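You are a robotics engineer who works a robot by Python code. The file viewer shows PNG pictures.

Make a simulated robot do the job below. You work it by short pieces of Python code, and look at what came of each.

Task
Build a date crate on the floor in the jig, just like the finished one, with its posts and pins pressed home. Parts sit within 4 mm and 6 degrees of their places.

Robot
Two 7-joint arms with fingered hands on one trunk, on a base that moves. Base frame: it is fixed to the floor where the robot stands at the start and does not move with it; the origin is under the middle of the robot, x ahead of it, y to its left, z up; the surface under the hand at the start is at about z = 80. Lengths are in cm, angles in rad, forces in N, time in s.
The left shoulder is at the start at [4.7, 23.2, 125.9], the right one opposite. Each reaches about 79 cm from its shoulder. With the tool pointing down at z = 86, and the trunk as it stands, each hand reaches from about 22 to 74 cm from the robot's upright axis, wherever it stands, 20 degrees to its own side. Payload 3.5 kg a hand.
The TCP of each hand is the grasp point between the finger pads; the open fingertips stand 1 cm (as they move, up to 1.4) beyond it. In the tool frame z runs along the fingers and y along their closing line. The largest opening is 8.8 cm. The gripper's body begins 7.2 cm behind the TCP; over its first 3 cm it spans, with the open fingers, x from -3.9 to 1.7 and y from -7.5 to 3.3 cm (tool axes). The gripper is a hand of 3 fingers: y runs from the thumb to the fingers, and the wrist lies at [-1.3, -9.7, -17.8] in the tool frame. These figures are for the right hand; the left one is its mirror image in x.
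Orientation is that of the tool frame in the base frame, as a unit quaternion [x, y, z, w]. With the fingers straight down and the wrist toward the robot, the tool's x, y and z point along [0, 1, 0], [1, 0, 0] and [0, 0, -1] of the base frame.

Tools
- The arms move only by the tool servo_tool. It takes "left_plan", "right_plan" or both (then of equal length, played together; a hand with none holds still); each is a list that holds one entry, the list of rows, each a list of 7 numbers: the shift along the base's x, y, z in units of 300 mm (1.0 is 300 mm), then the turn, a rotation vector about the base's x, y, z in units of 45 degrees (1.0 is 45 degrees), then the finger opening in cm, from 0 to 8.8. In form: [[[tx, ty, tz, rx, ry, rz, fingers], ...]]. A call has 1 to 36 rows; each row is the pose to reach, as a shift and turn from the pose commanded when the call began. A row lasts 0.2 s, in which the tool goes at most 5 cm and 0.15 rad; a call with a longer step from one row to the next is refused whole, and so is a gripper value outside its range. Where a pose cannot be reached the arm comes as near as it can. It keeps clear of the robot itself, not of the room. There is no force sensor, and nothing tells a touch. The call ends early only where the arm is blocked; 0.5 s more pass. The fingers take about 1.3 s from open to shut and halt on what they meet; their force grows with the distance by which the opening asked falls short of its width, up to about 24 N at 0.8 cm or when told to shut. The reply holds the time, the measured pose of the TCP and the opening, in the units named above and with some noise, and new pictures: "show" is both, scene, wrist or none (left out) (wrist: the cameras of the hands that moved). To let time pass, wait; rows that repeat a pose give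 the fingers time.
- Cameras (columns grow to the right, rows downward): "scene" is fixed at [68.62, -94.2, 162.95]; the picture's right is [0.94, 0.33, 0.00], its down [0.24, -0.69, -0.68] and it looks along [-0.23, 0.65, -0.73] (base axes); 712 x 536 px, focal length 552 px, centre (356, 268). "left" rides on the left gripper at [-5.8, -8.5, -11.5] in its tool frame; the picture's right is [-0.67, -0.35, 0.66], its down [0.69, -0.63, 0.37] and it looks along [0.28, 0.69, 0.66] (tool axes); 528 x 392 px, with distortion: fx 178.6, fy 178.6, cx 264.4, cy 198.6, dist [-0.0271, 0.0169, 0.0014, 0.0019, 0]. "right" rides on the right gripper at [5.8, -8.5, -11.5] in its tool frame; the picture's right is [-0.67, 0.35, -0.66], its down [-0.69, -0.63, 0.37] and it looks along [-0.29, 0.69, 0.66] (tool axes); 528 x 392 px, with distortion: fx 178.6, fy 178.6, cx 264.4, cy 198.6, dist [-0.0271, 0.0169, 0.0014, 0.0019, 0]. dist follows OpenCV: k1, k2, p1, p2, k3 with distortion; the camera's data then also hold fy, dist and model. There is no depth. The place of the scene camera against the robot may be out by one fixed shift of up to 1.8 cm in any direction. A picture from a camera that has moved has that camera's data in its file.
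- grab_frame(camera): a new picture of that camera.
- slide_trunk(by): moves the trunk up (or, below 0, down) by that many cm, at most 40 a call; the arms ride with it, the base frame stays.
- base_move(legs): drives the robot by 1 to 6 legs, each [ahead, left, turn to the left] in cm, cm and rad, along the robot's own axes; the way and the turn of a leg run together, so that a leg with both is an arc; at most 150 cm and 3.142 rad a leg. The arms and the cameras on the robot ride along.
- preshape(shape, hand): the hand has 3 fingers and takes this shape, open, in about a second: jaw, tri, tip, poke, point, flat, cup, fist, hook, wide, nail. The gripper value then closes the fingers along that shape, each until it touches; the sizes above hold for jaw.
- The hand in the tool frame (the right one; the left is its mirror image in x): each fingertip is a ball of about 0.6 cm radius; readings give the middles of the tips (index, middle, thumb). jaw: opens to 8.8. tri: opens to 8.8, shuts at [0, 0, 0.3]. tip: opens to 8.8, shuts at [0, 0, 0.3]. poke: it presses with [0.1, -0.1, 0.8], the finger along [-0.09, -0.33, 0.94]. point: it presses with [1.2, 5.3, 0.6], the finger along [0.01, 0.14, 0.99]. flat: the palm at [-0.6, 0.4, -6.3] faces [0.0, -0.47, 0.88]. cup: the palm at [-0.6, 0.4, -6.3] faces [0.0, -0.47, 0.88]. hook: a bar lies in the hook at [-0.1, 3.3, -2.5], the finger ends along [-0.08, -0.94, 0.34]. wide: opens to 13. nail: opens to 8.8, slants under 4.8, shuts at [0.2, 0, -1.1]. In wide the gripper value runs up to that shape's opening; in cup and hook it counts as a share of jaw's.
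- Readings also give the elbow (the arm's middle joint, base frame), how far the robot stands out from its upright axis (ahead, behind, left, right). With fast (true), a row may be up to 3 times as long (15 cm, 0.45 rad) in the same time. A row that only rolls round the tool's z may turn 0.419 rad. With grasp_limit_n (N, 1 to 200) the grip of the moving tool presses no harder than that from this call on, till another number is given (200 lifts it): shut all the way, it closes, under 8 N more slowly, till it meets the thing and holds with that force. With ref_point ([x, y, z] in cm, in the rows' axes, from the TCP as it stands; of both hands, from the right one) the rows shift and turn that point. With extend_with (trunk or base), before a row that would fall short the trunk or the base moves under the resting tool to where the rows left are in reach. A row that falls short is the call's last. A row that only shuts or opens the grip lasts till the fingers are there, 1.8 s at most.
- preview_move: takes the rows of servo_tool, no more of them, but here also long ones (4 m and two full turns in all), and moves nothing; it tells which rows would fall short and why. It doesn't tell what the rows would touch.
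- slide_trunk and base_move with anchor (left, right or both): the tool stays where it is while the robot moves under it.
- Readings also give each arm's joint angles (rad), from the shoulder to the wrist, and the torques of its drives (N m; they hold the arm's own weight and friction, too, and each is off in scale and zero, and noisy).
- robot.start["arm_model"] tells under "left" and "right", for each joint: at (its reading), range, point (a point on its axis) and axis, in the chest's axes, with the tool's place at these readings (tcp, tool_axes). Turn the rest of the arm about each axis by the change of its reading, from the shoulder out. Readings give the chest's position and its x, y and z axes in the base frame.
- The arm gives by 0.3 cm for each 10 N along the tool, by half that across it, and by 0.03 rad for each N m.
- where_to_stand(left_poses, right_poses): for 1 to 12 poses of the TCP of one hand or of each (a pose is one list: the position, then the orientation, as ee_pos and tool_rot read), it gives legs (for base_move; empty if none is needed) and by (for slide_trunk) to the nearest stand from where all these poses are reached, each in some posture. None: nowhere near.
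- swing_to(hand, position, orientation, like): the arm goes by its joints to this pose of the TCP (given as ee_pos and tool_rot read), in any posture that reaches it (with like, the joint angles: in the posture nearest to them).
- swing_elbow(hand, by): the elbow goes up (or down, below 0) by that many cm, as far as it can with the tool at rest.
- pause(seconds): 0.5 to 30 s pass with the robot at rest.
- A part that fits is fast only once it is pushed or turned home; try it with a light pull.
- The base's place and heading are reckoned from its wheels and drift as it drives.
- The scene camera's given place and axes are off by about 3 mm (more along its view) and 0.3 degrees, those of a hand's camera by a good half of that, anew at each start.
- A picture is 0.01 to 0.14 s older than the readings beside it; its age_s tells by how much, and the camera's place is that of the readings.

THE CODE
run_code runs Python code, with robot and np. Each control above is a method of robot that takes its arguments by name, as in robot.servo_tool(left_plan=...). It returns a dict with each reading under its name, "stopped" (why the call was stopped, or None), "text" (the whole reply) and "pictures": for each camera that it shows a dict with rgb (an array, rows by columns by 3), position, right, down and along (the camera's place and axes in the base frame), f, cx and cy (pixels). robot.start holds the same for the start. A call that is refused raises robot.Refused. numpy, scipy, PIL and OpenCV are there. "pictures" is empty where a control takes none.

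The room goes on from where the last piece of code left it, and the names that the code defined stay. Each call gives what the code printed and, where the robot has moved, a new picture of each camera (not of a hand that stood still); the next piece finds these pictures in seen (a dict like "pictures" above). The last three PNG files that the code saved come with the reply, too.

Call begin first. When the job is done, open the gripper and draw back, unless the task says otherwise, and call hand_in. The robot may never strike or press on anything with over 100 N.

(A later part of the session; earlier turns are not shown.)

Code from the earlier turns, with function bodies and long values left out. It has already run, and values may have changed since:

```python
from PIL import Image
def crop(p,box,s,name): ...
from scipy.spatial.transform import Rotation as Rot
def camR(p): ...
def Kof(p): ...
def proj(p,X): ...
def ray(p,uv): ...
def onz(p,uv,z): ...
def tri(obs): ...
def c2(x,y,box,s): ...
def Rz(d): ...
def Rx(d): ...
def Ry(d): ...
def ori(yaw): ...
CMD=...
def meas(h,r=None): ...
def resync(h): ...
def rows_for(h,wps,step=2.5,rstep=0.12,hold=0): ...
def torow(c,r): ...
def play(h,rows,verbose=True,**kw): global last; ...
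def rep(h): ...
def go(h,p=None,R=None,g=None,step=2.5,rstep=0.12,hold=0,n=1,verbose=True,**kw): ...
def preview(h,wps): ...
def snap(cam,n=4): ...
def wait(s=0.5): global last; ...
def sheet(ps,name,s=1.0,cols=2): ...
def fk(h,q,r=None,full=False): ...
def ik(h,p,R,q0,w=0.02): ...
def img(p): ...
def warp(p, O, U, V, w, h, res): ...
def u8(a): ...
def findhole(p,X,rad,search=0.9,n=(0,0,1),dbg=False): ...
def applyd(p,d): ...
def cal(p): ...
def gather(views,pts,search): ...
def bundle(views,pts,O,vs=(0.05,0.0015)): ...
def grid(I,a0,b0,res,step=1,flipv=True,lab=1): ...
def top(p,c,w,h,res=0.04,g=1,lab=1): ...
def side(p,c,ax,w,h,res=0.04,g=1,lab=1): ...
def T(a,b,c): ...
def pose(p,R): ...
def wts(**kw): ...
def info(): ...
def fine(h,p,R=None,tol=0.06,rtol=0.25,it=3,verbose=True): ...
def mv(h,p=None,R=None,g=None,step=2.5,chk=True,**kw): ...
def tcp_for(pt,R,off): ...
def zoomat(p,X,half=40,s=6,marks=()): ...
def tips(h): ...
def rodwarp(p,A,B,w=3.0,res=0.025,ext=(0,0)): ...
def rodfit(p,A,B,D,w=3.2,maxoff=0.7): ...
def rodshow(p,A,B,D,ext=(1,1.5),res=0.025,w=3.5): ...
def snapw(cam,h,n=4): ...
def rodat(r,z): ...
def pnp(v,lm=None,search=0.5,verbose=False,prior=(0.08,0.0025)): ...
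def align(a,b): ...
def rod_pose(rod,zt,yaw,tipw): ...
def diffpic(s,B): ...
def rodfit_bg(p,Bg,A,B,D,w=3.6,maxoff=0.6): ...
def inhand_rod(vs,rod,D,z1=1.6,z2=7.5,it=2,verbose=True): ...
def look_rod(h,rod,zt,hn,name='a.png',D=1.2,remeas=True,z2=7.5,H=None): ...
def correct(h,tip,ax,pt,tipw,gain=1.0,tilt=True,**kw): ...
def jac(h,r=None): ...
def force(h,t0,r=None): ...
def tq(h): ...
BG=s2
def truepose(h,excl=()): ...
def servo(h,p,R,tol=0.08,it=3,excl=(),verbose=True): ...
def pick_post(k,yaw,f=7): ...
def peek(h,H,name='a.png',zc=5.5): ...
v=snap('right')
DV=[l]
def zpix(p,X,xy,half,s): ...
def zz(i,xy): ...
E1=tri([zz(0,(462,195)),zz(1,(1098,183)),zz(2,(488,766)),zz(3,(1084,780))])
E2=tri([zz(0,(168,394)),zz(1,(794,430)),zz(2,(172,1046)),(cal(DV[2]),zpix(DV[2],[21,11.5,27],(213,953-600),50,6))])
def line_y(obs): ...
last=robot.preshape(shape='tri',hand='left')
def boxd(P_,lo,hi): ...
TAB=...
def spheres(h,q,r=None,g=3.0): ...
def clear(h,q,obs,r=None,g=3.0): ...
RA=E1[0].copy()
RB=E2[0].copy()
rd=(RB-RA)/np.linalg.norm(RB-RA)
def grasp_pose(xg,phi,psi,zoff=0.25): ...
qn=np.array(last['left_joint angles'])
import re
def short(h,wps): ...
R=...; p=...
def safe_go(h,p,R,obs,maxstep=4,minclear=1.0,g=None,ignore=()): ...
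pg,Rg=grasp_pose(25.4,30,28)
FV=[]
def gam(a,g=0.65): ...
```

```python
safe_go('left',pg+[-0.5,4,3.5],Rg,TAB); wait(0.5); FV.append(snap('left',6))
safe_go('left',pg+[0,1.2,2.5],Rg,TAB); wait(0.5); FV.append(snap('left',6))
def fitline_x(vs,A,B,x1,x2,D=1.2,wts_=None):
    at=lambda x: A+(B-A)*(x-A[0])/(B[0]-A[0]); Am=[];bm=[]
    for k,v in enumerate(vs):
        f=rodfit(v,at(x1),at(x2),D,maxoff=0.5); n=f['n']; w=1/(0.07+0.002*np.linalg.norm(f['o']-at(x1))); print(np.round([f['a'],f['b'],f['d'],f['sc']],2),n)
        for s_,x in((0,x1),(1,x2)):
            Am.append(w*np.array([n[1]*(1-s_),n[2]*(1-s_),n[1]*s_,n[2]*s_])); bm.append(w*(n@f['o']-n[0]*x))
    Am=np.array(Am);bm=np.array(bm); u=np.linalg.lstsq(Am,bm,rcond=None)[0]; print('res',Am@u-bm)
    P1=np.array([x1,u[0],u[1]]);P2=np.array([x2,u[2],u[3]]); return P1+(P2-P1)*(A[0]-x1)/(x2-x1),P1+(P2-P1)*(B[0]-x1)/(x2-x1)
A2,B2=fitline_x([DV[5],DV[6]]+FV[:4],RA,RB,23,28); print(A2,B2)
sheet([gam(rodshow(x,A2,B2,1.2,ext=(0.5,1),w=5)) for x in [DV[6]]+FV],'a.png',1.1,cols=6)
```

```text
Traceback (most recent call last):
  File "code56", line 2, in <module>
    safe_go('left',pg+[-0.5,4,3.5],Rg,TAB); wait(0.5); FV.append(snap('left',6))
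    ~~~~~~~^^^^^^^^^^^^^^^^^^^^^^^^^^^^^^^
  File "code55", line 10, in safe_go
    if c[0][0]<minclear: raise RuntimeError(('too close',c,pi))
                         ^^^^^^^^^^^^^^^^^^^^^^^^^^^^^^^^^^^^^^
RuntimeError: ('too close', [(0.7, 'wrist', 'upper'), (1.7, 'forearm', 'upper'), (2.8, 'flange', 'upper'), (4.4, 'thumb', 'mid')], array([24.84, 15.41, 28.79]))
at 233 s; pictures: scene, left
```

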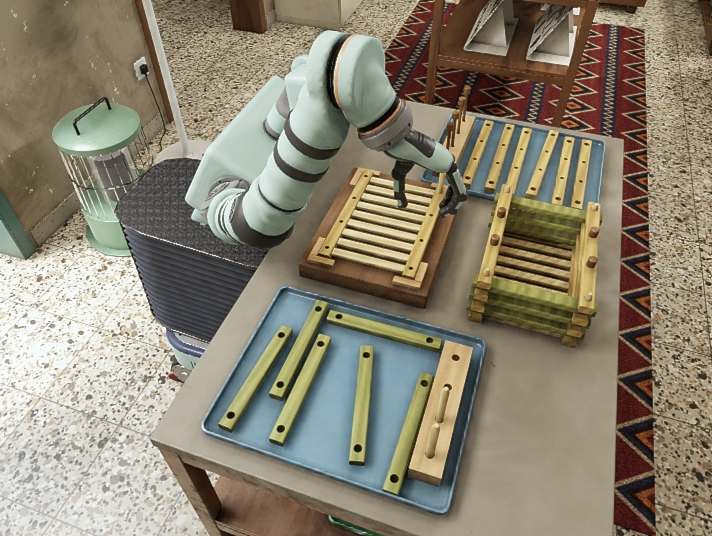

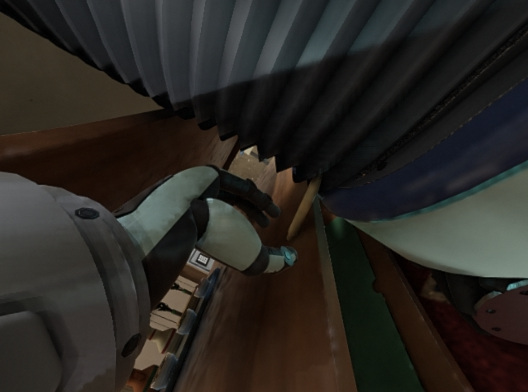

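```python
FV.append(snap('left',6))
safe_go('left',pg+[-0.5,4,2.0],Rg,TAB); wait(0.5); FV.append(snap('left',8))
def fitline_x(vs,A,B,x1,x2,D=1.2,wts_=None):
    at=lambda x: A+(B-A)*(x-A[0])/(B[0]-A[0]); Am=[];bm=[]
    for k,v in enumerate(vs):
        f=rodfit(v,at(x1),at(x2),D,maxoff=0.5); n=f['n']; w=1/(0.07+0.002*np.linalg.norm(f['o']-at(x1))); print(np.round([f['a'],f['b'],f['d'],f['sc']],2),n)
        for s_,x in((0,x1),(1,x2)):
            Am.append(w*np.array([n[1]*(1-s_),n[2]*(1-s_),n[1]*s_,n[2]*s_])); bm.append(w*(n@f['o']-n[0]*x))
    Am=np.array(Am);bm=np.array(bm); u=np.linalg.lstsq(Am,bm,rcond=None)[0]; print('res',Am@u-bm)
    P1=np.array([x1,u[0],u[1]]);P2=np.array([x2,u[2],u[3]]); return P1+(P2-P1)*(A[0]-x1)/(x2-x1),P1+(P2-P1)*(B[0]-x1)/(x2-x1)
A2,B2=fitline_x([DV[4],DV[5],DV[6]]+FV,RA,RB,23,28); print(A2,B2)
sheet([gam(rodshow(x,A2,B2,1.2,ext=(0.5,1),w=5)) for x in [DV[6]]+FV],'a.png',1.1,cols=6)
```

```text
left at [24.67 15.4  27.58] err [-0.17 -0.01  0.29] rot err deg [-0.02  0.21 -0.31] grip 2.98 t 233.6
  q [-0.03, 0.246, -0.072, 1.319, 2.096, -1.262, -2.133] elbow [2.7, 31.33, 61.15] [(1.9, 'wrist', 'upper'), (2.9, 'forearm', 'upper'), (3.2, 'thumb', 'mid'), (4.2, 'flange', 'upper')] chest [12.56, 0.04, 89.56]
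[-0.13 -0.    1.32  0.49] [ 0.18 -0.8   0.57]
[-0.01  0.04  1.32  0.52] [ 0.18 -0.75  0.63]
[-0.06  0.02  1.32  0.54] [ 0.2  -0.7   0.69]
[-0.06  0.11  1.32  0.6 ] [ 0.28 -0.29  0.92]
[0.03 0.21 1.25 0.54] [ 0.29 -0.19  0.94]
[0.04 0.25 1.25 0.6 ] [ 0.29 -0.23  0.93]
[-0.08  0.11  1.26  0.67] [ 0.28 -0.29  0.92]
[0.07 0.28 1.24 0.68] [ 0.29 -0.28  0.91]
res [-0.23  0.05  0.28  0.09  0.03 -0.09 -0.42 -0.51  0.08 -0.05  0.25  0.33 -0.68 -0.72  0.59  0.76]
[18.34 11.24 27.14] [30.07 11.06 23.44]
at 234 s; pictures: scene, left, a.png
```

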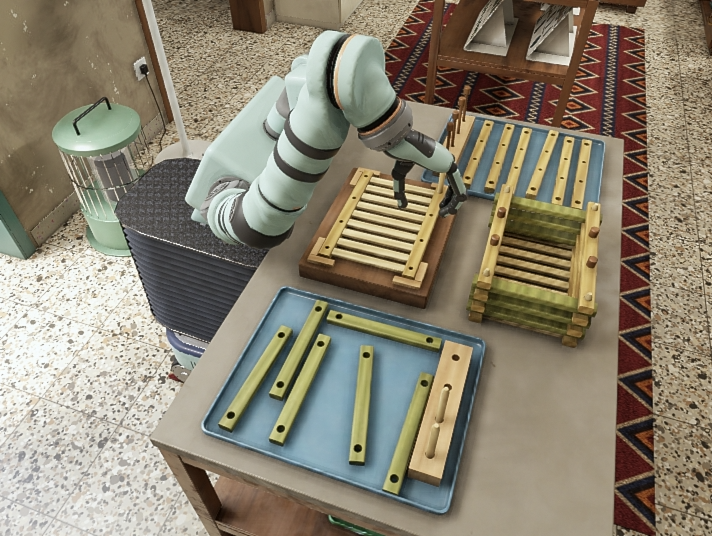

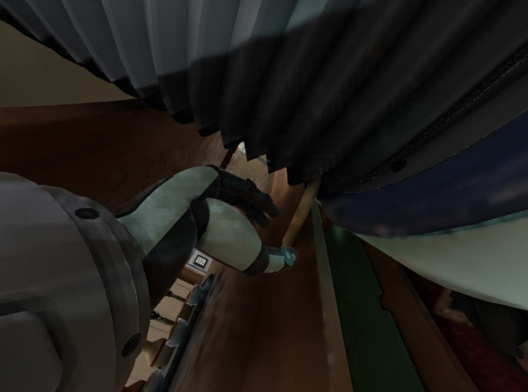

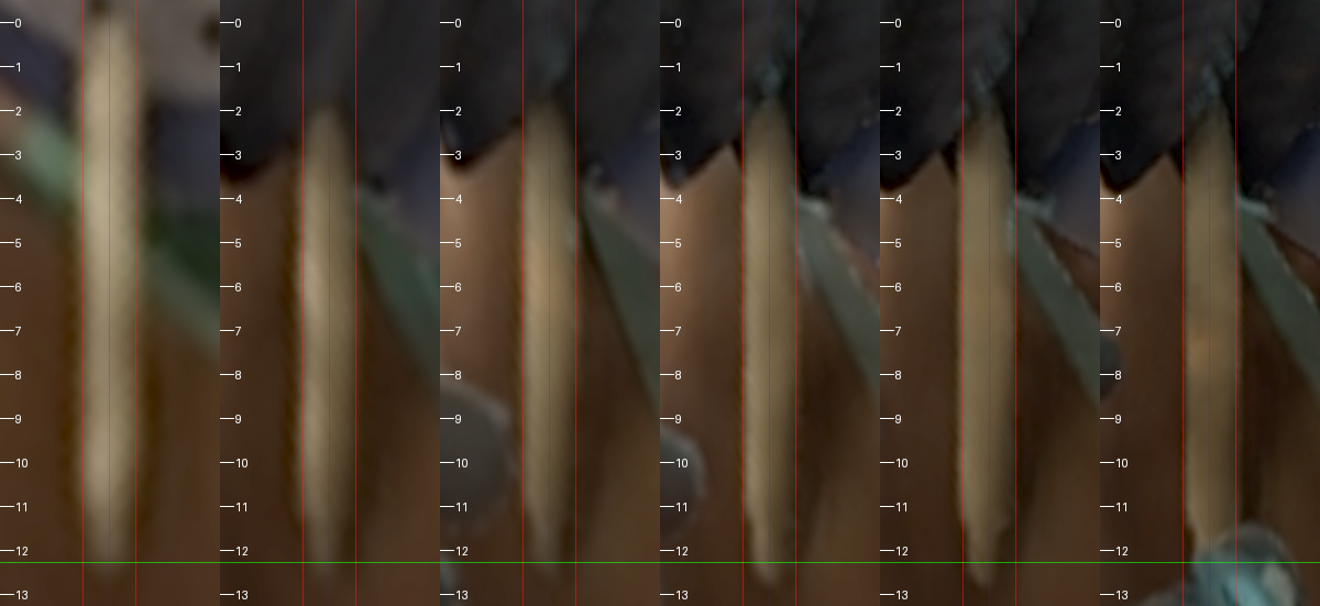

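```python
RA,RB=A2.copy(),B2.copy(); rd=(RB-RA)/np.linalg.norm(RB-RA)
pg,Rg=grasp_pose(25.6,27,26,zoff=0.22); print(pg,clear('left',ik('left',pg,Rg,np.array(last['left_joint angles']),w=0.0005)[0],TAB))
resync('left')
safe_go('left',pg+[-0.3,1.0,1.7],Rg,TAB,ignore=('thumb',),minclear=0.7)
resync('left')
safe_go('left',pg+[0,0,0.0],Rg,TAB,ignore=('thumb',),minclear=0.7); wait(0.5); rep('left')
v=snap('left',8)
def rod_in_tool(v,A,B):
    a=v['R'].T@(A-v['tcp']); b=v['R'].T@(B-v['tcp']); return a+(b-a)*(0-a[0])/(b[0]-a[0]),(b-a)/np.linalg.norm(b-a)
print(rod_in_tool(v,RA,RB),last['left_fingertips'])
sheet([gam(zoomat(v,pg,50,7,[[RA,RB]]+tips('left')),0.55),gam(rodshow(v,RA,RB,1.2,ext=(0.5,1),w=7,res=0.02),0.55)],'a.png')
```

```text
[25.56 11.22 25.05] [(0.8, 'thumb', 'mid'), (1.7, 'forearm', 'upper'), (1.8, 'wrist', 'upper'), (2.7, 'thenar', 'mid')]
Traceback (most recent call last):
  File "code58", line 5, in <module>
    safe_go('left',pg+[-0.3,1.0,1.7],Rg,TAB,ignore=('thumb',),minclear=0.7)
    ~~~~~~~^^^^^^^^^^^^^^^^^^^^^^^^^^^^^^^^^^^^^^^^^^^^^^^^^^^^^^^^^^^^^^^^
  File "code55", line 10, in safe_go
    if c[0][0]<minclear: raise RuntimeError(('too close',c,pi))
                         ^^^^^^^^^^^^^^^^^^^^^^^^^^^^^^^^^^^^^^
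RuntimeError: ('too close', [(0.3, 'wrist', 'upper'), (0.9, 'forearm', 'upper'), (3.5, 'flange', 'upper')], array([25.26, 12.22, 26.75]))
at 234 s; pictures: scene
```

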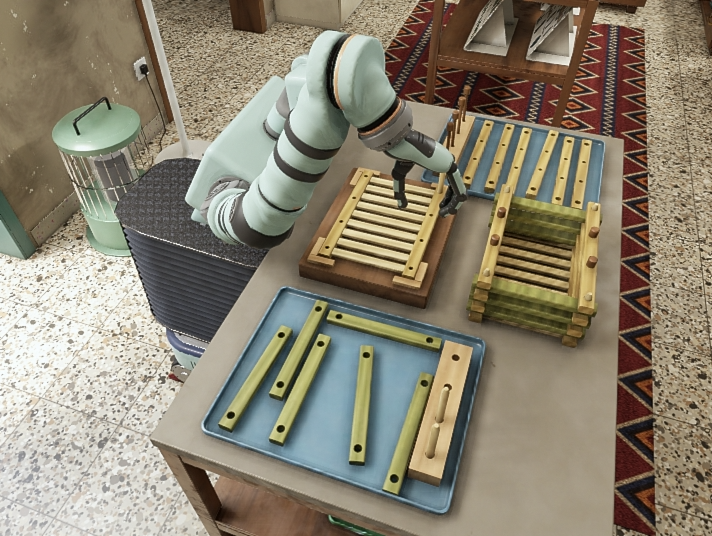

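```python
pg,Rg=grasp_pose(25.6,31,30,zoff=0.22); print(pg,clear('left',ik('left',pg,Rg,np.array(last['left_joint angles']),w=0.0005)[0],TAB))
resync('left')
safe_go('left',pg+[-0.3,1.0,1.6],Rg,TAB,ignore=('thumb',),minclear=1.0)
resync('left')
safe_go('left',pg+[0,0,0.0],Rg,TAB,ignore=('thumb',),minclear=1.0); wait(0.5); rep('left')
v=snap('left',8)
def rod_in_tool(v,A,B):
    a=v['R'].T@(A-v['tcp']); b=v['R'].T@(B-v['tcp']); return a+(b-a)*(0-a[0])/(b[0]-a[0]),(b-a)/np.linalg.norm(b-a)
print(rod_in_tool(v,RA,RB),last['left_fingertips'])
sheet([gam(zoomat(v,pg,50,7,[[RA,RB]]+tips('left')),0.55),gam(rodshow(v,RA,RB,1.2,ext=(0.5,1),w=7,res=0.02),0.55)],'a.png')
```

```text
[25.55 11.23 25.04] [(0.6, 'thumb', 'mid'), (2.4, 'thenar', 'mid'), (3.4, 'forearm', 'upper'), (3.5, 'wrist', 'upper')]
left at [25.62 12.22 26.58] err [ 0.37 -0.01 -0.06] rot err deg [-0.1   0.1   0.29] grip 2.98 t 235.2
  q [0.012, 0.204, -0.122, 1.271, 2.079, -1.194, -2.161] elbow [3.62, 29.86, 59.82] [(2.1, 'thumb', 'mid'), (2.5, 'wrist', 'upper'), (2.9, 'forearm', 'upper'), (3.9, 'thenar', 'mid')] chest [12.56, 0.03, 89.55]
left at [25.35 11.23 25.23] err [-0.2   0.    0.19] rot err deg [-0.02 -0.26 -0.2 ] grip 2.98 t 236.0
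  q [0.056, 0.213, -0.175, 1.183, 2.133, -1.15, -2.25] elbow [4.72, 30.0, 59.31] [(0.7, 'thumb', 'mid'), (2.5, 'thenar', 'mid'), (3.7, 'forearm', 'upper'), (3.8, 'wrist', 'upper')] chest [12.59, 0.03, 89.49]
left at [25.34 11.19 25.27] err [-0.21 -0.04  0.23] rot err deg [-0.02 -0.26 -0.2 ] grip 2.98 t 236.5
(array([ 0.  , -0.12,  0.35]), array([ 0.86, -0.01,  0.5 ])) [[-0.75, 2.13, 0.4], [0.69, 2.07, 0.31], [-0.01, -2.23, 0.23]]
at 236 s; pictures: scene, left, a.png
```

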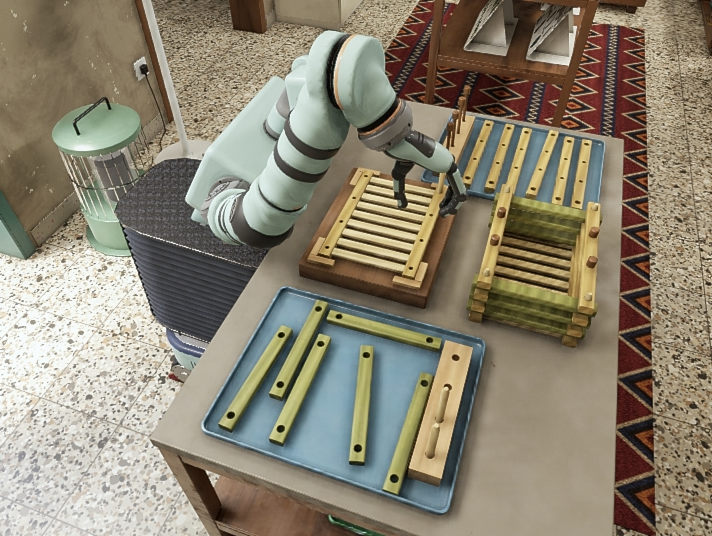

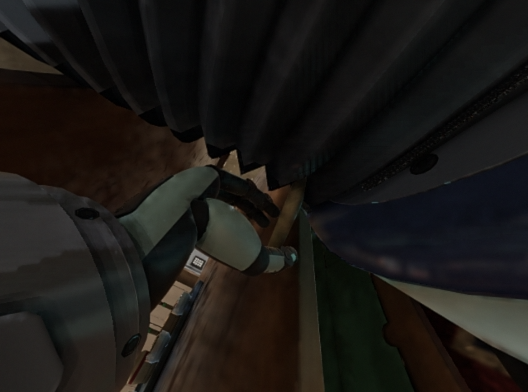

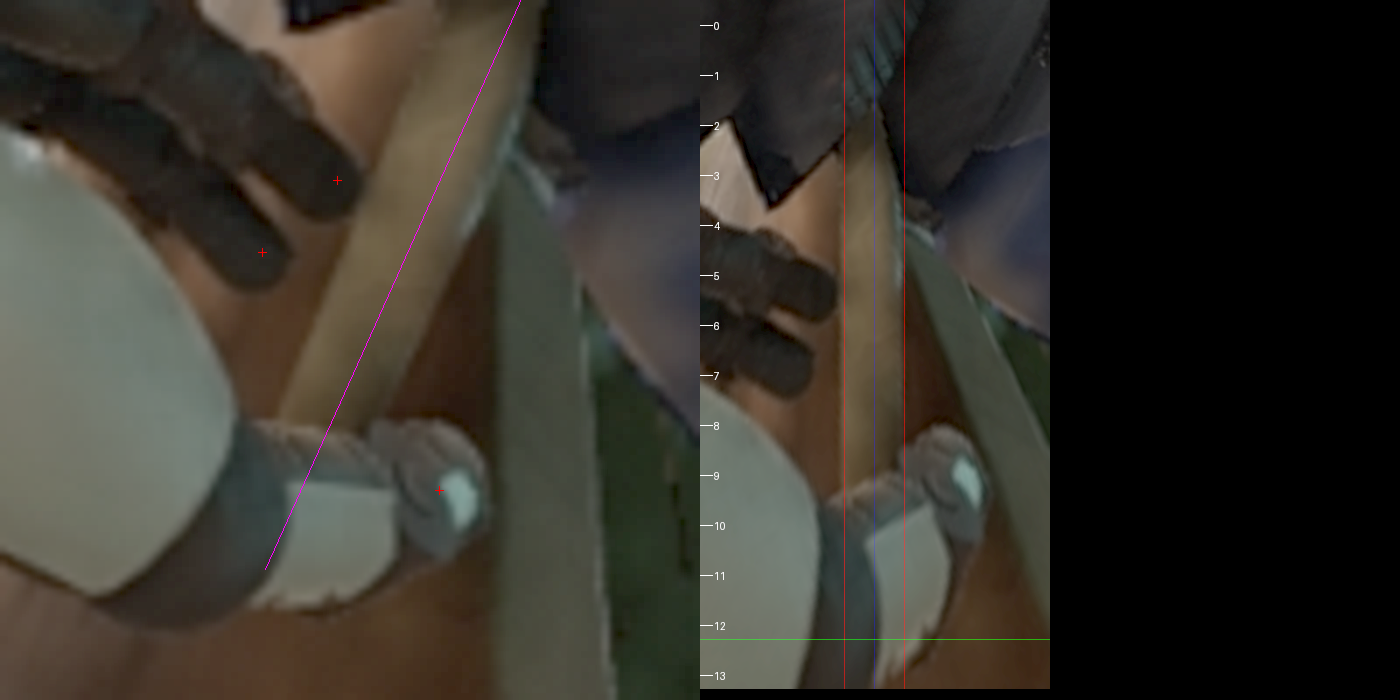

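```python
go('left',CMD['left']['p']+Rg[:,2]*0.1,hold=1)
go('left',g=1.8,n=3,grasp_limit_n=5,verbose=False); print(last['left_grip_width'],last['left_fingertips'])
go('left',g=0.45,grasp_limit_n=6,verbose=False); print(last['left_grip_width'],last['left_fingertips'])
ims=[]
for k in range(3):
    v=snap('left',6); ims.append(gam(zoomat(v,v['tcp'],50,5,[[RA,RB]]+tips('left')),0.55))
    if k<2: go('left',hold=10,verbose=False); print(last['time_s'],last['left_grip_width'],last['left_fingertips'])
sheet(ims,'a.png',cols=3)
```

```text
left at [25.39 11.26 25.19] err [-0.18  0.08  0.24] rot err deg [-0.02 -0.26 -0.2 ] grip 2.98 t 237.0
1.89 [[-0.66, 1.5, 0.3], [0.72, 1.56, 0.27], [-0.02, -1.34, 0.21]]
0.93 [[-0.74, 0.93, 0.28], [0.76, 0.84, 0.39], [0.03, -1.07, 0.21]]
242.1 0.94 [[-0.74, 0.93, 0.28], [0.76, 0.84, 0.39], [0.03, -1.07, 0.21]]
244.4 0.94 [[-0.73, 1.02, 0.28], [0.78, 0.77, 0.3], [0.03, -1.07, 0.21]]
at 244 s; pictures: scene, left, a.png
```

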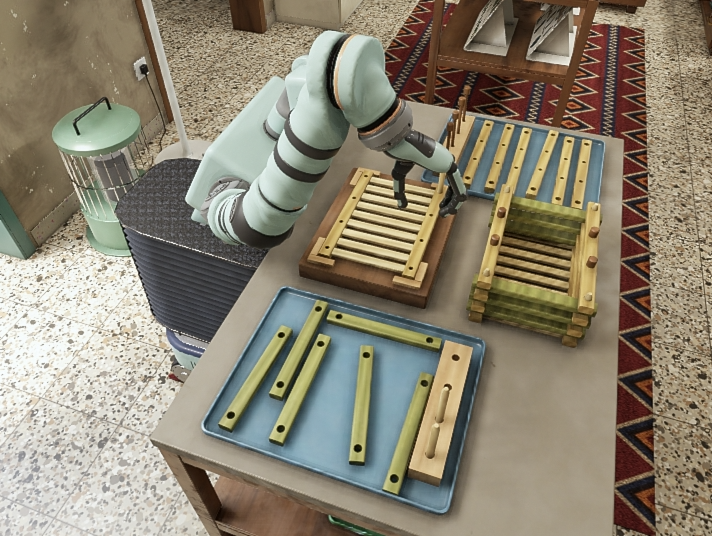

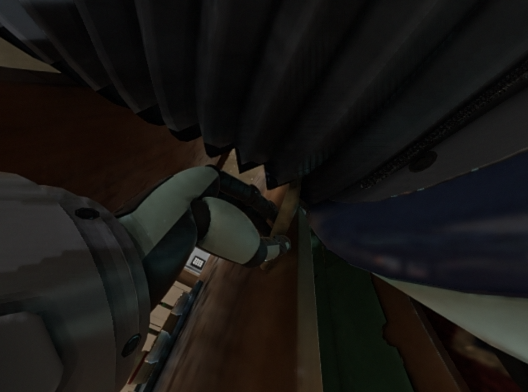

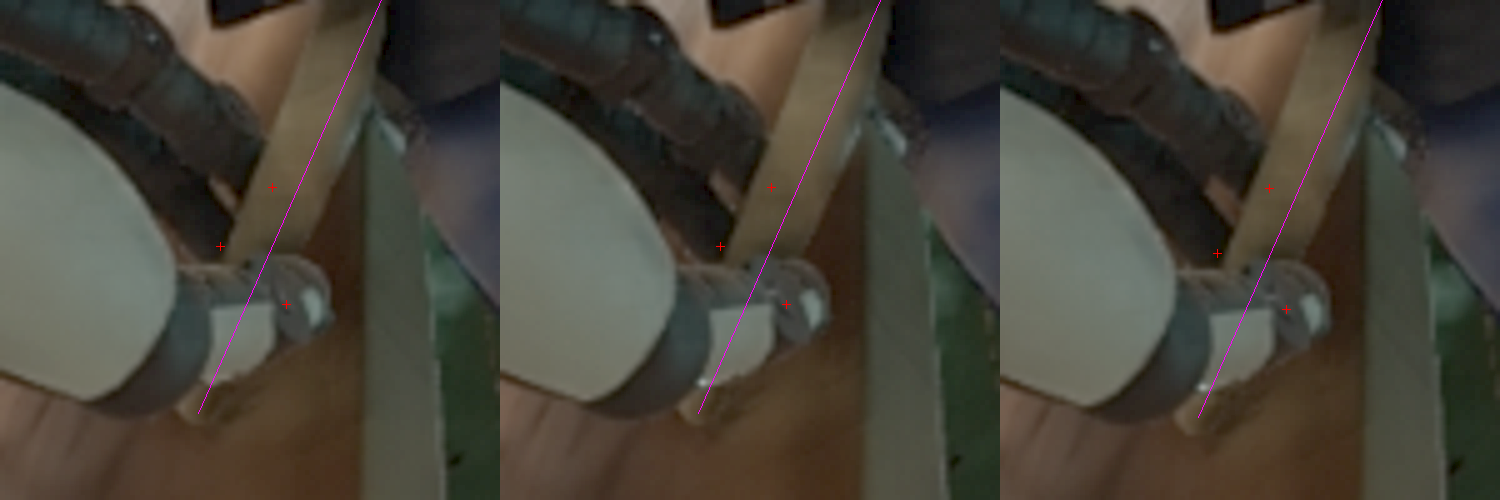

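```python
v0=snap('left',6); t0=tq('left')
inT=lambda v,X: v['R'].T@(np.array(X)-v['tcp'])
At,Bt=inT(v0,RA),inT(v0,RB)
def shot():
    v=snap('left',6); return gam(zoomat(v,v['tcp'],60,4,[[v['tcp']+v['R']@At,v['tcp']+v['R']@Bt]]),0.55)
ims=[shot()]
go('left',CMD['left']['p']+[0.9,0,0.3],step=0.3); print(force('left',t0),last['left_grip_width'],last['left_fingertips']); ims.append(shot())
go('left',CMD['left']['p']+[0.4,2.5,0.6],step=0.5); print(force('left',t0),last['left_grip_width'],last['left_fingertips']); ims.append(shot())
print(clear('left',last['left_joint angles'],TAB,g=1))
sheet(ims,'a.png',cols=3)
```

```text
left at [26.34 11.22 25.33] err [-0.13  0.04  0.08] rot err deg [-0.02 -0.26 -0.2 ] grip 0.93 t 245.6
[-0.68  1.4   2.64] 0.93 [[-0.73, 1.02, 0.28], [0.78, 0.77, 0.3], [0.03, -1.07, 0.21]]
left at [26.64 13.61 25.91] err [-0.23 -0.07  0.06] rot err deg [-0.02 -0.26 -0.2 ] grip 0.94 t 247.3
[-0.42 -0.58  0.4 ] 0.94 [[-0.77, 0.89, 0.31], [0.78, 0.77, 0.3], [0.03, -1.07, 0.21]]
[(1.7, 'thumb', 'mid'), (2.4, 'forearm', 'upper'), (2.6, 'wrist', 'upper'), (2.8, 'thenar', 'mid')]
at 247 s; pictures: scene, left, a.png
```

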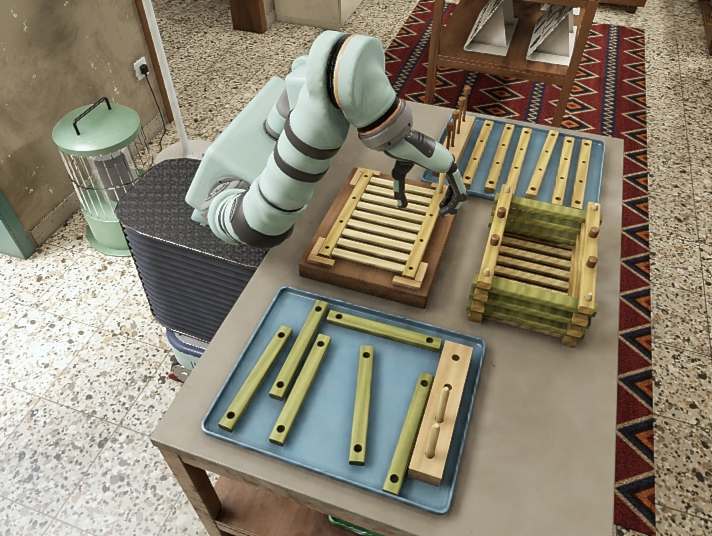

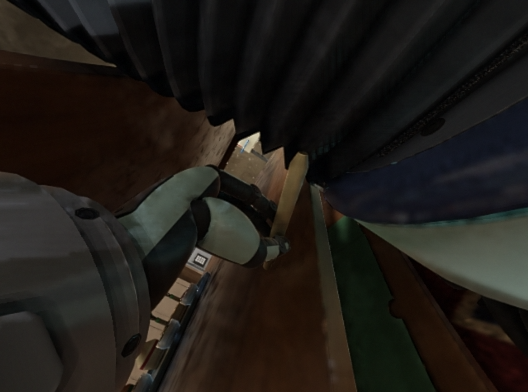

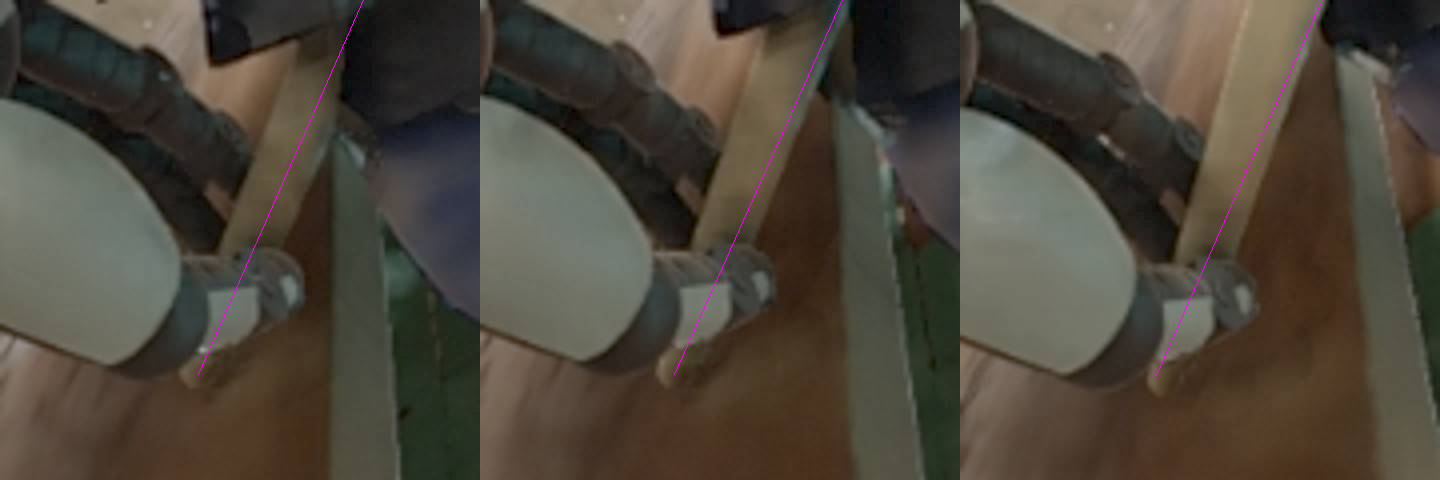

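```python
ims=[]
go('left',CMD['left']['p']+[0,3.5,0.3],step=0.7); print(last['left_grip_width'],last['left_fingertips']); ims.append(shot())
for k in range(2):
    go('left',CMD['left']['p']+[0,0.5*(-1)**k,0],n=8,hold=8,verbose=False); print(last['time_s'],last['left_grip_width'],last['left_fingertips']); ims.append(shot())
print(clear('left',last['left_joint angles'],TAB,g=1))
sheet(ims,'a.png',cols=3)
```

```text
left at [26.63 17.15 26.26] err [-0.24 -0.03  0.11] rot err deg [-0.02 -0.26 -0.2 ] grip 0.96 t 248.8
0.96 [[-0.71, 0.93, 0.28], [0.78, 0.77, 0.3], [0.03, -1.07, 0.21]]
252.2 1.02 [[-0.71, 0.93, 0.28], [0.68, 0.76, 0.27], [0.03, -1.07, 0.21]]
255.5 0.81 [[-0.71, 0.93, 0.28], [0.72, 0.88, 0.33], [0.03, -1.07, 0.21]]
[(2.0, 'thumb', 'mid'), (2.2, 'forearm', 'upper'), (2.2, 'wrist', 'upper'), (2.3, 'wrist', 'leg')]
at 256 s; pictures: scene, left, a.png
```

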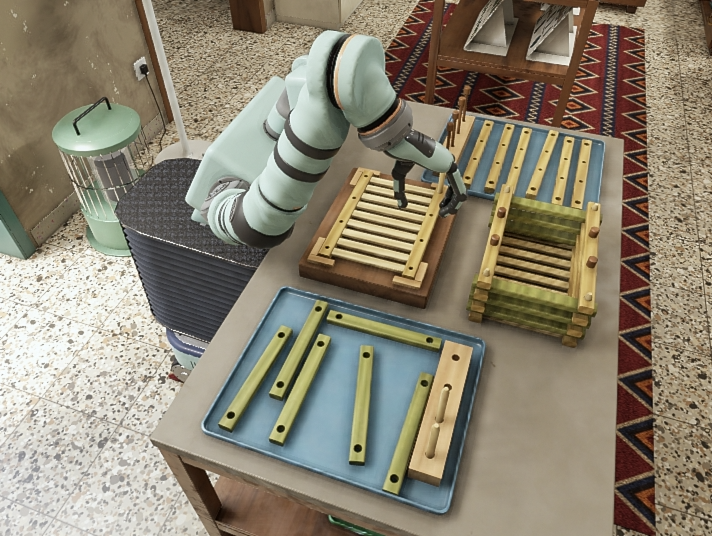

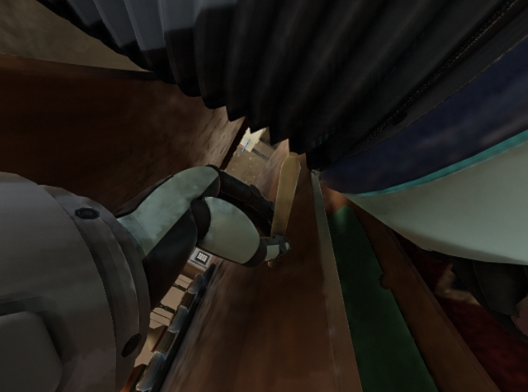

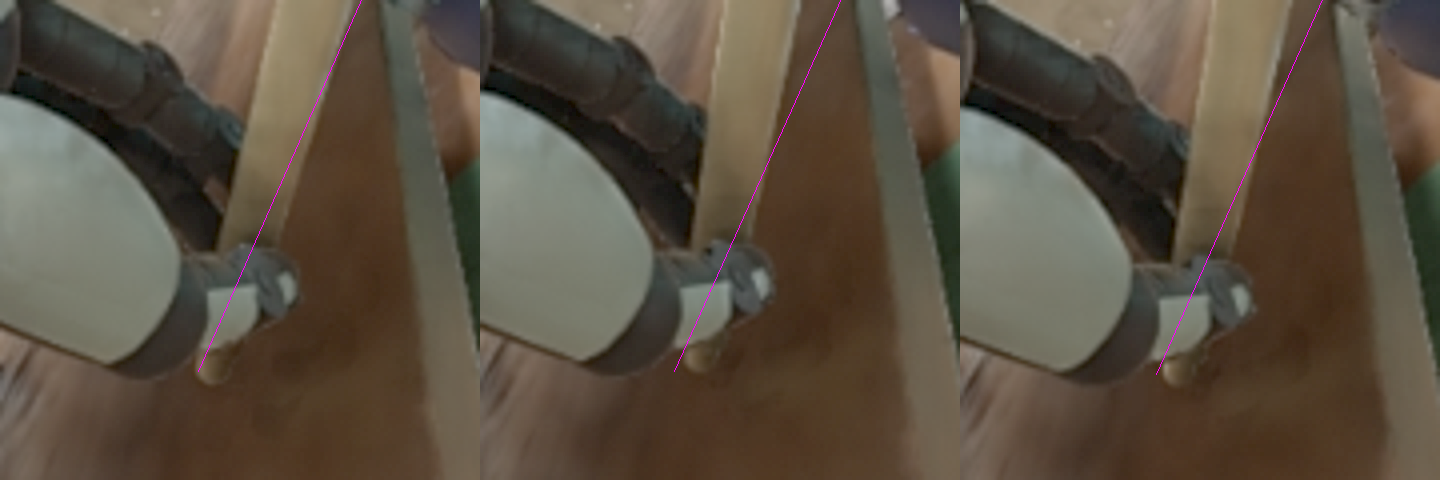

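```python
def skew_fit(v,psi0,z0=0.3,y0=-0.08):
    for it in range(3):
        d=np.array([np.cos(np.radians(psi0)),0,np.sin(np.radians(psi0))]); c=np.array([0,y0,z0])
        f=rodfit(v,v['tcp']+v['R']@(c-5.0*d),v['tcp']+v['R']@(c-0.8*d),1.2,maxoff=0.9 if it==0 else 0.3,w=4)
        n=v['R'].T@f['n']; o=v['R'].T@(f['o']-v['tcp'])
        z0=(n@o-n[1]*y0)/n[2]; psi0=np.degrees(np.arctan2(-n[0],n[2])); psi0=(psi0+90)%180-90
    return psi0,z0
print('before',skew_fit(v0,30))
v=snap('left',6); a=skew_fit(v,42); print(a)
go('left',CMD['left']['p']+[0,1.0,0],n=6,hold=6,verbose=False); v=snap('left',6); print(skew_fit(v,a[0],a[1]),last['time_s'],last['left_grip_width'],last['left_fingertips'])
Image.fromarray(gam(v['rgb'][110:300,190:350],0.55)).resize((800,950),Image.BICUBIC).save('a.png')
```

```text
before (np.float64(31.090516358384463), np.float64(0.15964016694195315))
(np.float64(40.84543128079065), np.float64(0.016589494763532952))
(np.float64(40.84539331203152), np.float64(0.31037564962598496)) 258.0 0.9 [[-0.71, 0.93, 0.28], [0.79, 0.79, 0.33], [0.03, -1.07, 0.21]]
at 258 s; pictures: scene, left, a.png
```

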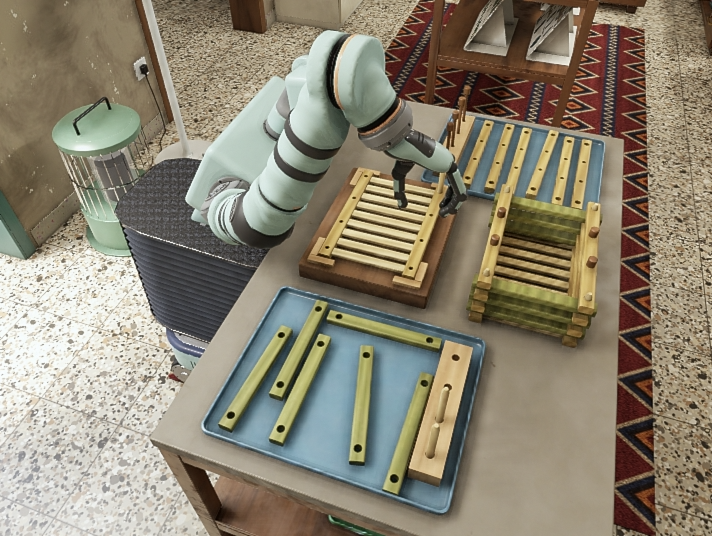

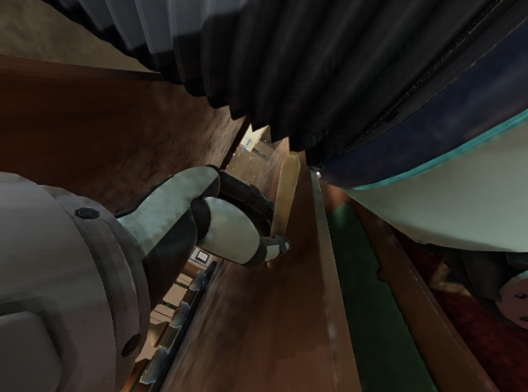

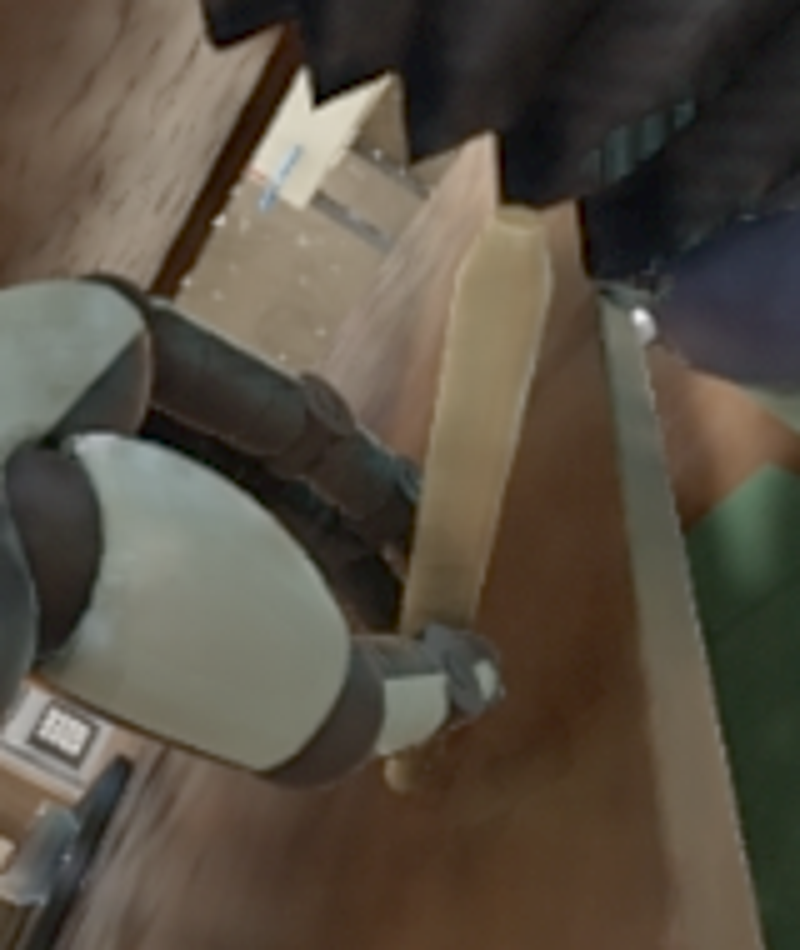

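```python
def gw(h): return last[h+'_grip_width'],last[h+'_fingertips']
resync('left')
wps=[dict(p=[23.5,21.5,28],step=1.2),dict(p=[18,28,30.5],step=2),dict(p=[11,36,37],step=2.5),dict(p=[6,42,47],R=ori(-70),step=2.5),dict(p=[6,42,62],step=3)]
print(preview('left',wps).split('\n')[0])
q=np.array(last['left_joint angles'])
for r_ in rows_for('left',wps,rstep=0.08)[::2]:
    q,e,m=ik('left',r_[0],r_[1],q,w=0.0005); print(r_[0],round(m,2),clear('left',q,TAB,g=1)[:2])
```

```text
every row is in reach
[26.1  18.82 26.67] 0.55 [(1.1, 'wrist', 'leg'), (1.8, 'wrist', 'upper')]
[24.8  20.16 27.34] 0.56 [(0.9, 'wrist', 'leg'), (1.9, 'forearm', 'leg')]
[23.5 21.5 28. ] 0.57 [(1.1, 'wrist', 'leg'), (2.1, 'forearm', 'leg')]
[21.3 24.1 29. ] 0.58 [(2.5, 'wrist', 'leg'), (3.5, 'forearm', 'leg')]
[19.1 26.7 30. ] 0.6 [(4.7, 'wrist', 'leg'), (5.1, 'flange', 'leg')]
[16.6 29.6 31.8] 0.58 [(6.3, 'upperarm', 'top'), (7.1, 'flange', 'leg')]
[13.8 32.8 34.4] 0.46 [(6.5, 'upperarm', 'top'), (9.4, 'body', 'leg')]
[11. 36. 37.] 0.34 [(6.7, 'upperarm', 'top'), (12.1, 'body', 'upper')]
[ 9.75 37.5  39.5 ] 0.44 [(6.9, 'upperarm', 'top'), (12.9, 'body', 'upper')]
[ 8.5 39.  42. ] 0.53 [(7.1, 'upperarm', 'top'), (13.7, 'body', 'leg')]
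[ 7.25 40.5  44.5 ] 0.52 [(7.2, 'upperarm', 'top'), (14.4, 'body', 'leg')]
[ 6. 42. 47.] 0.46 [(7.3, 'upperarm', 'top'), (15.1, 'body', 'leg')]
[ 6. 42. 53.] 0.36 [(7.5, 'upperarm', 'top'), (15.1, 'body', 'leg')]
[ 6. 42. 59.] 0.26 [(7.6, 'upperarm', 'top'), (15.1, 'body', 'leg')]
at 258 s; pictures: scene
```

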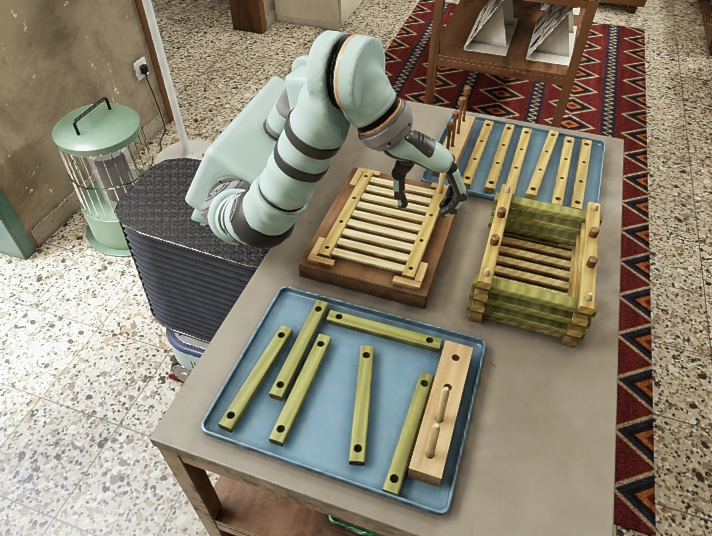

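```python
wps[-1]=dict(p=[6,42,56],step=3)
r=play('left',rows_for('left',wps,rstep=0.08)); print(gw('left'))
assert not r['stopped'] and last['left_grip_width']>0.6
last=robot.slide_trunk(by=26); print(last['stopped']); info(); print(gw('left')); resync('left'); resync('right')
v=snap('left',3); print(skew_fit(v,41))
print(preview('left',[dict(p=[10,44,96]),dict(p=[22,36,101],R=ori(-80)),dict(p=[36,28,101],R=ori(-80))]))
```

```text
left at [ 6.03 42.06 56.04] err [0.03 0.06 0.04] rot err deg [0.09 0.13 0.15] grip 0.83 t 263.7
(0.83, [[-0.71, 0.93, 0.28], [0.79, 0.79, 0.33], [-0.05, -1.02, 0.23]])
None
chest [-0.09, 0.02, 119.56] pitch 5.5 [-26.6, 18.9] base [-0.05, -0.06, 0.001] out [59.3, 26.8, 57.1, 47.0]
  left [6.01, 42.06, 82.21] [-1.107, 0.843, 0.459, 2.086, 2.171, -1.316, -1.414] elbow [-19.64, 43.28, 113.82]
  right [53.8, -38.09, 146.84] [2.302, 0.967, -0.857, 0.321, 2.019, -2.232, 0.513] elbow [24.94, -34.05, 142.02]
(0.82, [[-0.71, 0.93, 0.28], [0.79, 0.79, 0.33], [-0.05, -1.02, 0.23]])
(np.float64(52.14651809173455), np.float64(0.4137707289432098))
every row is in reach
left fingertips at the last pose, as now bent (base frame): [[35.4, 27.0, 100.4], [36.8, 27.3, 100.4], [35.8, 29.0, 100.5]]
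at 267 s; pictures: scene, right, left
```

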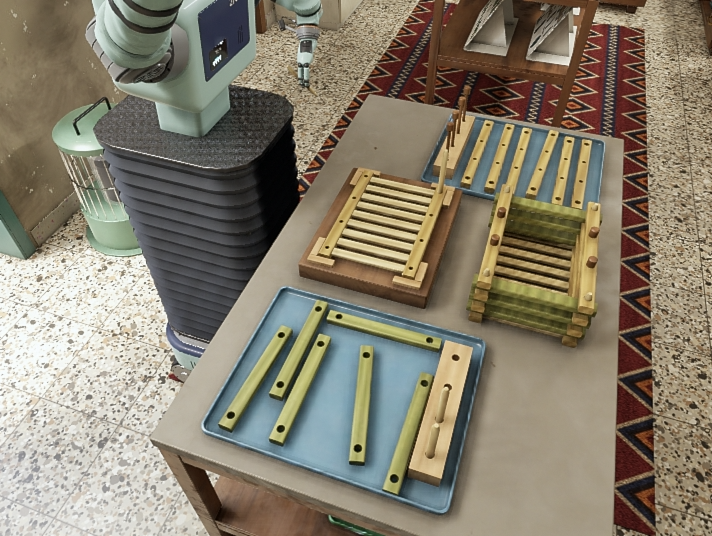

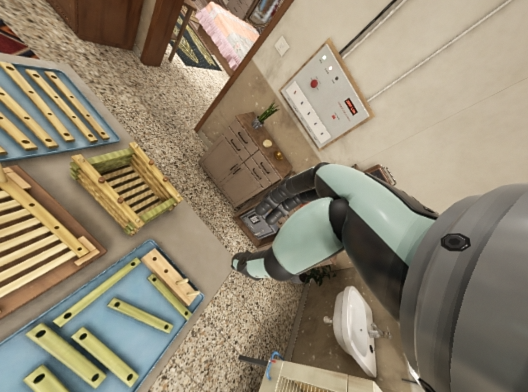

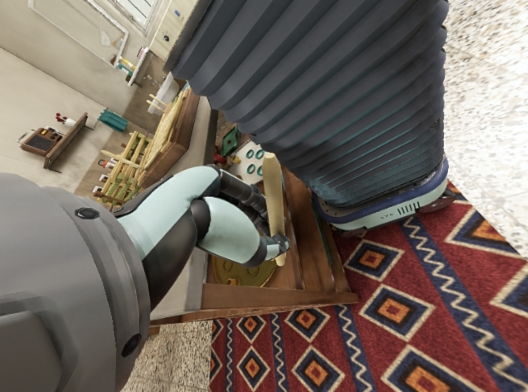

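```python
wps=[dict(p=[11,43,94],step=4),dict(p=[24,35,96],R=ori(-80),step=4),dict(p=[39,24,93],R=ori(-80),step=4)]
t=preview('left',wps).split('\n')[0]; print(t); assert 'every' in t
r=play('left',rows_for('left',wps)); print(gw('left'))
v=snapw('left','left',4); s=snapw('scene','left',8); print(skew_fit(v,55))
sheet([zoomat(v,v['tcp'],70,4.5,tips('left')),zoomat(s,v['tcp'],40,8,tips('left'))],'a.png')
```

```text
every row is in reach
left at [38.94 23.92 92.67] err [-0.06 -0.08 -0.33] rot err deg [ 0.23  0.02 -0.02] grip 0.82 t 270.7
(0.82, [[-0.71, 0.93, 0.28], [0.79, 0.79, 0.33], [-0.05, -1.02, 0.23]])
(np.float64(55.53834565025332), np.float64(-0.05469696864768162))
Traceback (most recent call last):
  File "code66", line 6, in <module>
    sheet([zoomat(v,v['tcp'],70,4.5,tips('left')),zoomat(s,v['tcp'],40,8,tips('left'))],'a.png')
           ~~~~~~^^^^^^^^^^^^^^^^^^^^^^^^^^^^^^^^
  File "code22", line 4, in zoomat
    im=Image.fromarray(p['rgb']).crop((x0,y0,x0+2*half,y0+2*half)).resize((2*half*s,2*half*s),Image.BICUBIC); d=ImageDraw.Draw(im)
TypeError: 'float' object cannot be interpreted as an integer
at 271 s; pictures: scene, left
```

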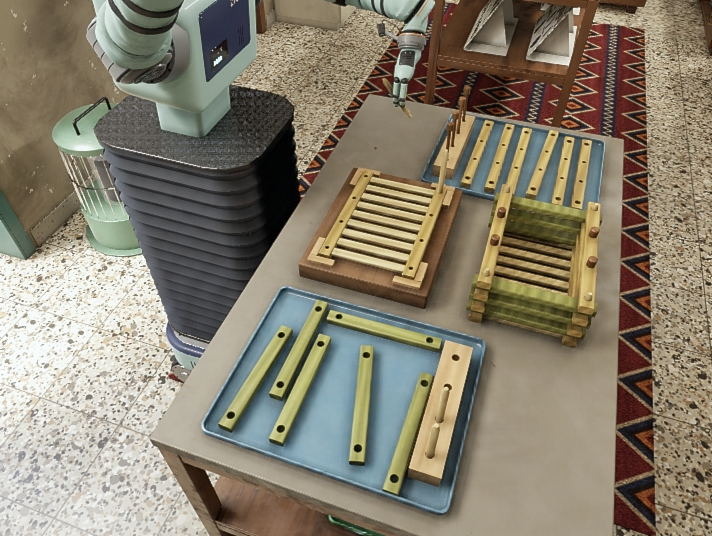

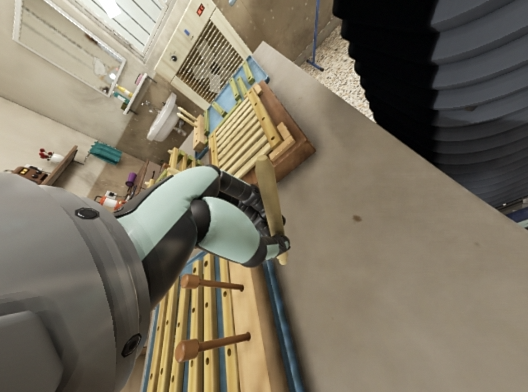

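```python
BG=snap('scene',1) if False else BG
def rod3(vs,c,d,segs,D=1.2,it=2,verbose=False,first=0.84):
    # c: point, d: unit direction (to the foot) in the tool frame; segs: visible stretches per camera
    c=np.array(c,float); d=np.array(d,float)
    for k in range(it):
        e1=np.cross(d,[0,1,0]); e1/=np.linalg.norm(e1); e2=np.cross(d,e1); Am=[];bm=[]
        for v in vs:
            s1,s2=segs['scene' if v['cam']=='scene' else 'hand']
            A=v['htcp']+v['hR']@(c+s1*d); B=v['htcp']+v['hR']@(c+s2*d)
            f=rodfit_bg(v,BG,A,B,D,maxoff=first if k==0 else 0.24) if v['cam']=='scene' else rodfit(v,A,B,D,maxoff=first if k==0 else 0.3,w=3.6)
            n=v['hR'].T@f['n']; o=v['hR'].T@(f['o']-v['htcp']); wt=1.0 if v['cam']=='scene' else 1.6
            if verbose and k==it-1: print(v['cam'],np.round([f['a'],f['b'],f['d'],f['sc']],3))
            for s_ in(s1,s2): Am.append(wt*np.array([n@e1,n@e2,s_*(n@e1),s_*(n@e2)])); bm.append(wt*(n@(o-c-s_*d)))
        u=np.linalg.lstsq(np.array(Am),np.array(bm),rcond=None)[0]
        c=c+u[0]*e1+u[1]*e2; d=d+u[2]*e1+u[3]*e2; d/=np.linalg.norm(d)
    return c,d
def show3(vs,c,d,s1,s2,D=1.2,name='a.png',sc=1.2):
    sheet([rodshow(x,x['htcp']+x['hR']@(c+s1*d),x['htcp']+x['hR']@(c+s2*d),D,ext=(1,2.2),w=5) for x in vs],name,sc,cols=len(vs))
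c=np.array([0,-0.08,0.2]); d=np.array([np.cos(np.radians(57)),0,np.sin(np.radians(57))])
def plumb(R0,d): return align(R0@d,np.array([0,0,-1.]))@R0
R=plumb(ori(-10),d); resync('left')
mv('left',[39,17,95],R,step=2,rstep=0.14); print(gw('left'),last['left_joint angles'])
v=snapw('left','left',4); s=snapw('scene','left',8)
show3([v,s],c,d,-7.5,4.6)
```

```text
left at [39.01 16.96 94.98] err [ 0.01 -0.04 -0.02] rot err deg [-0.25 -0.13  0.06] grip 0.92 t 273.0
(0.92, [[-0.71, 0.96, 0.23], [0.79, 0.79, 0.33], [-0.05, -1.02, 0.23]]) [0.237, 1.038, -0.304, 2.313, 1.325, -1.141, 1.215]
at 273 s; pictures: scene, left, a.png
```

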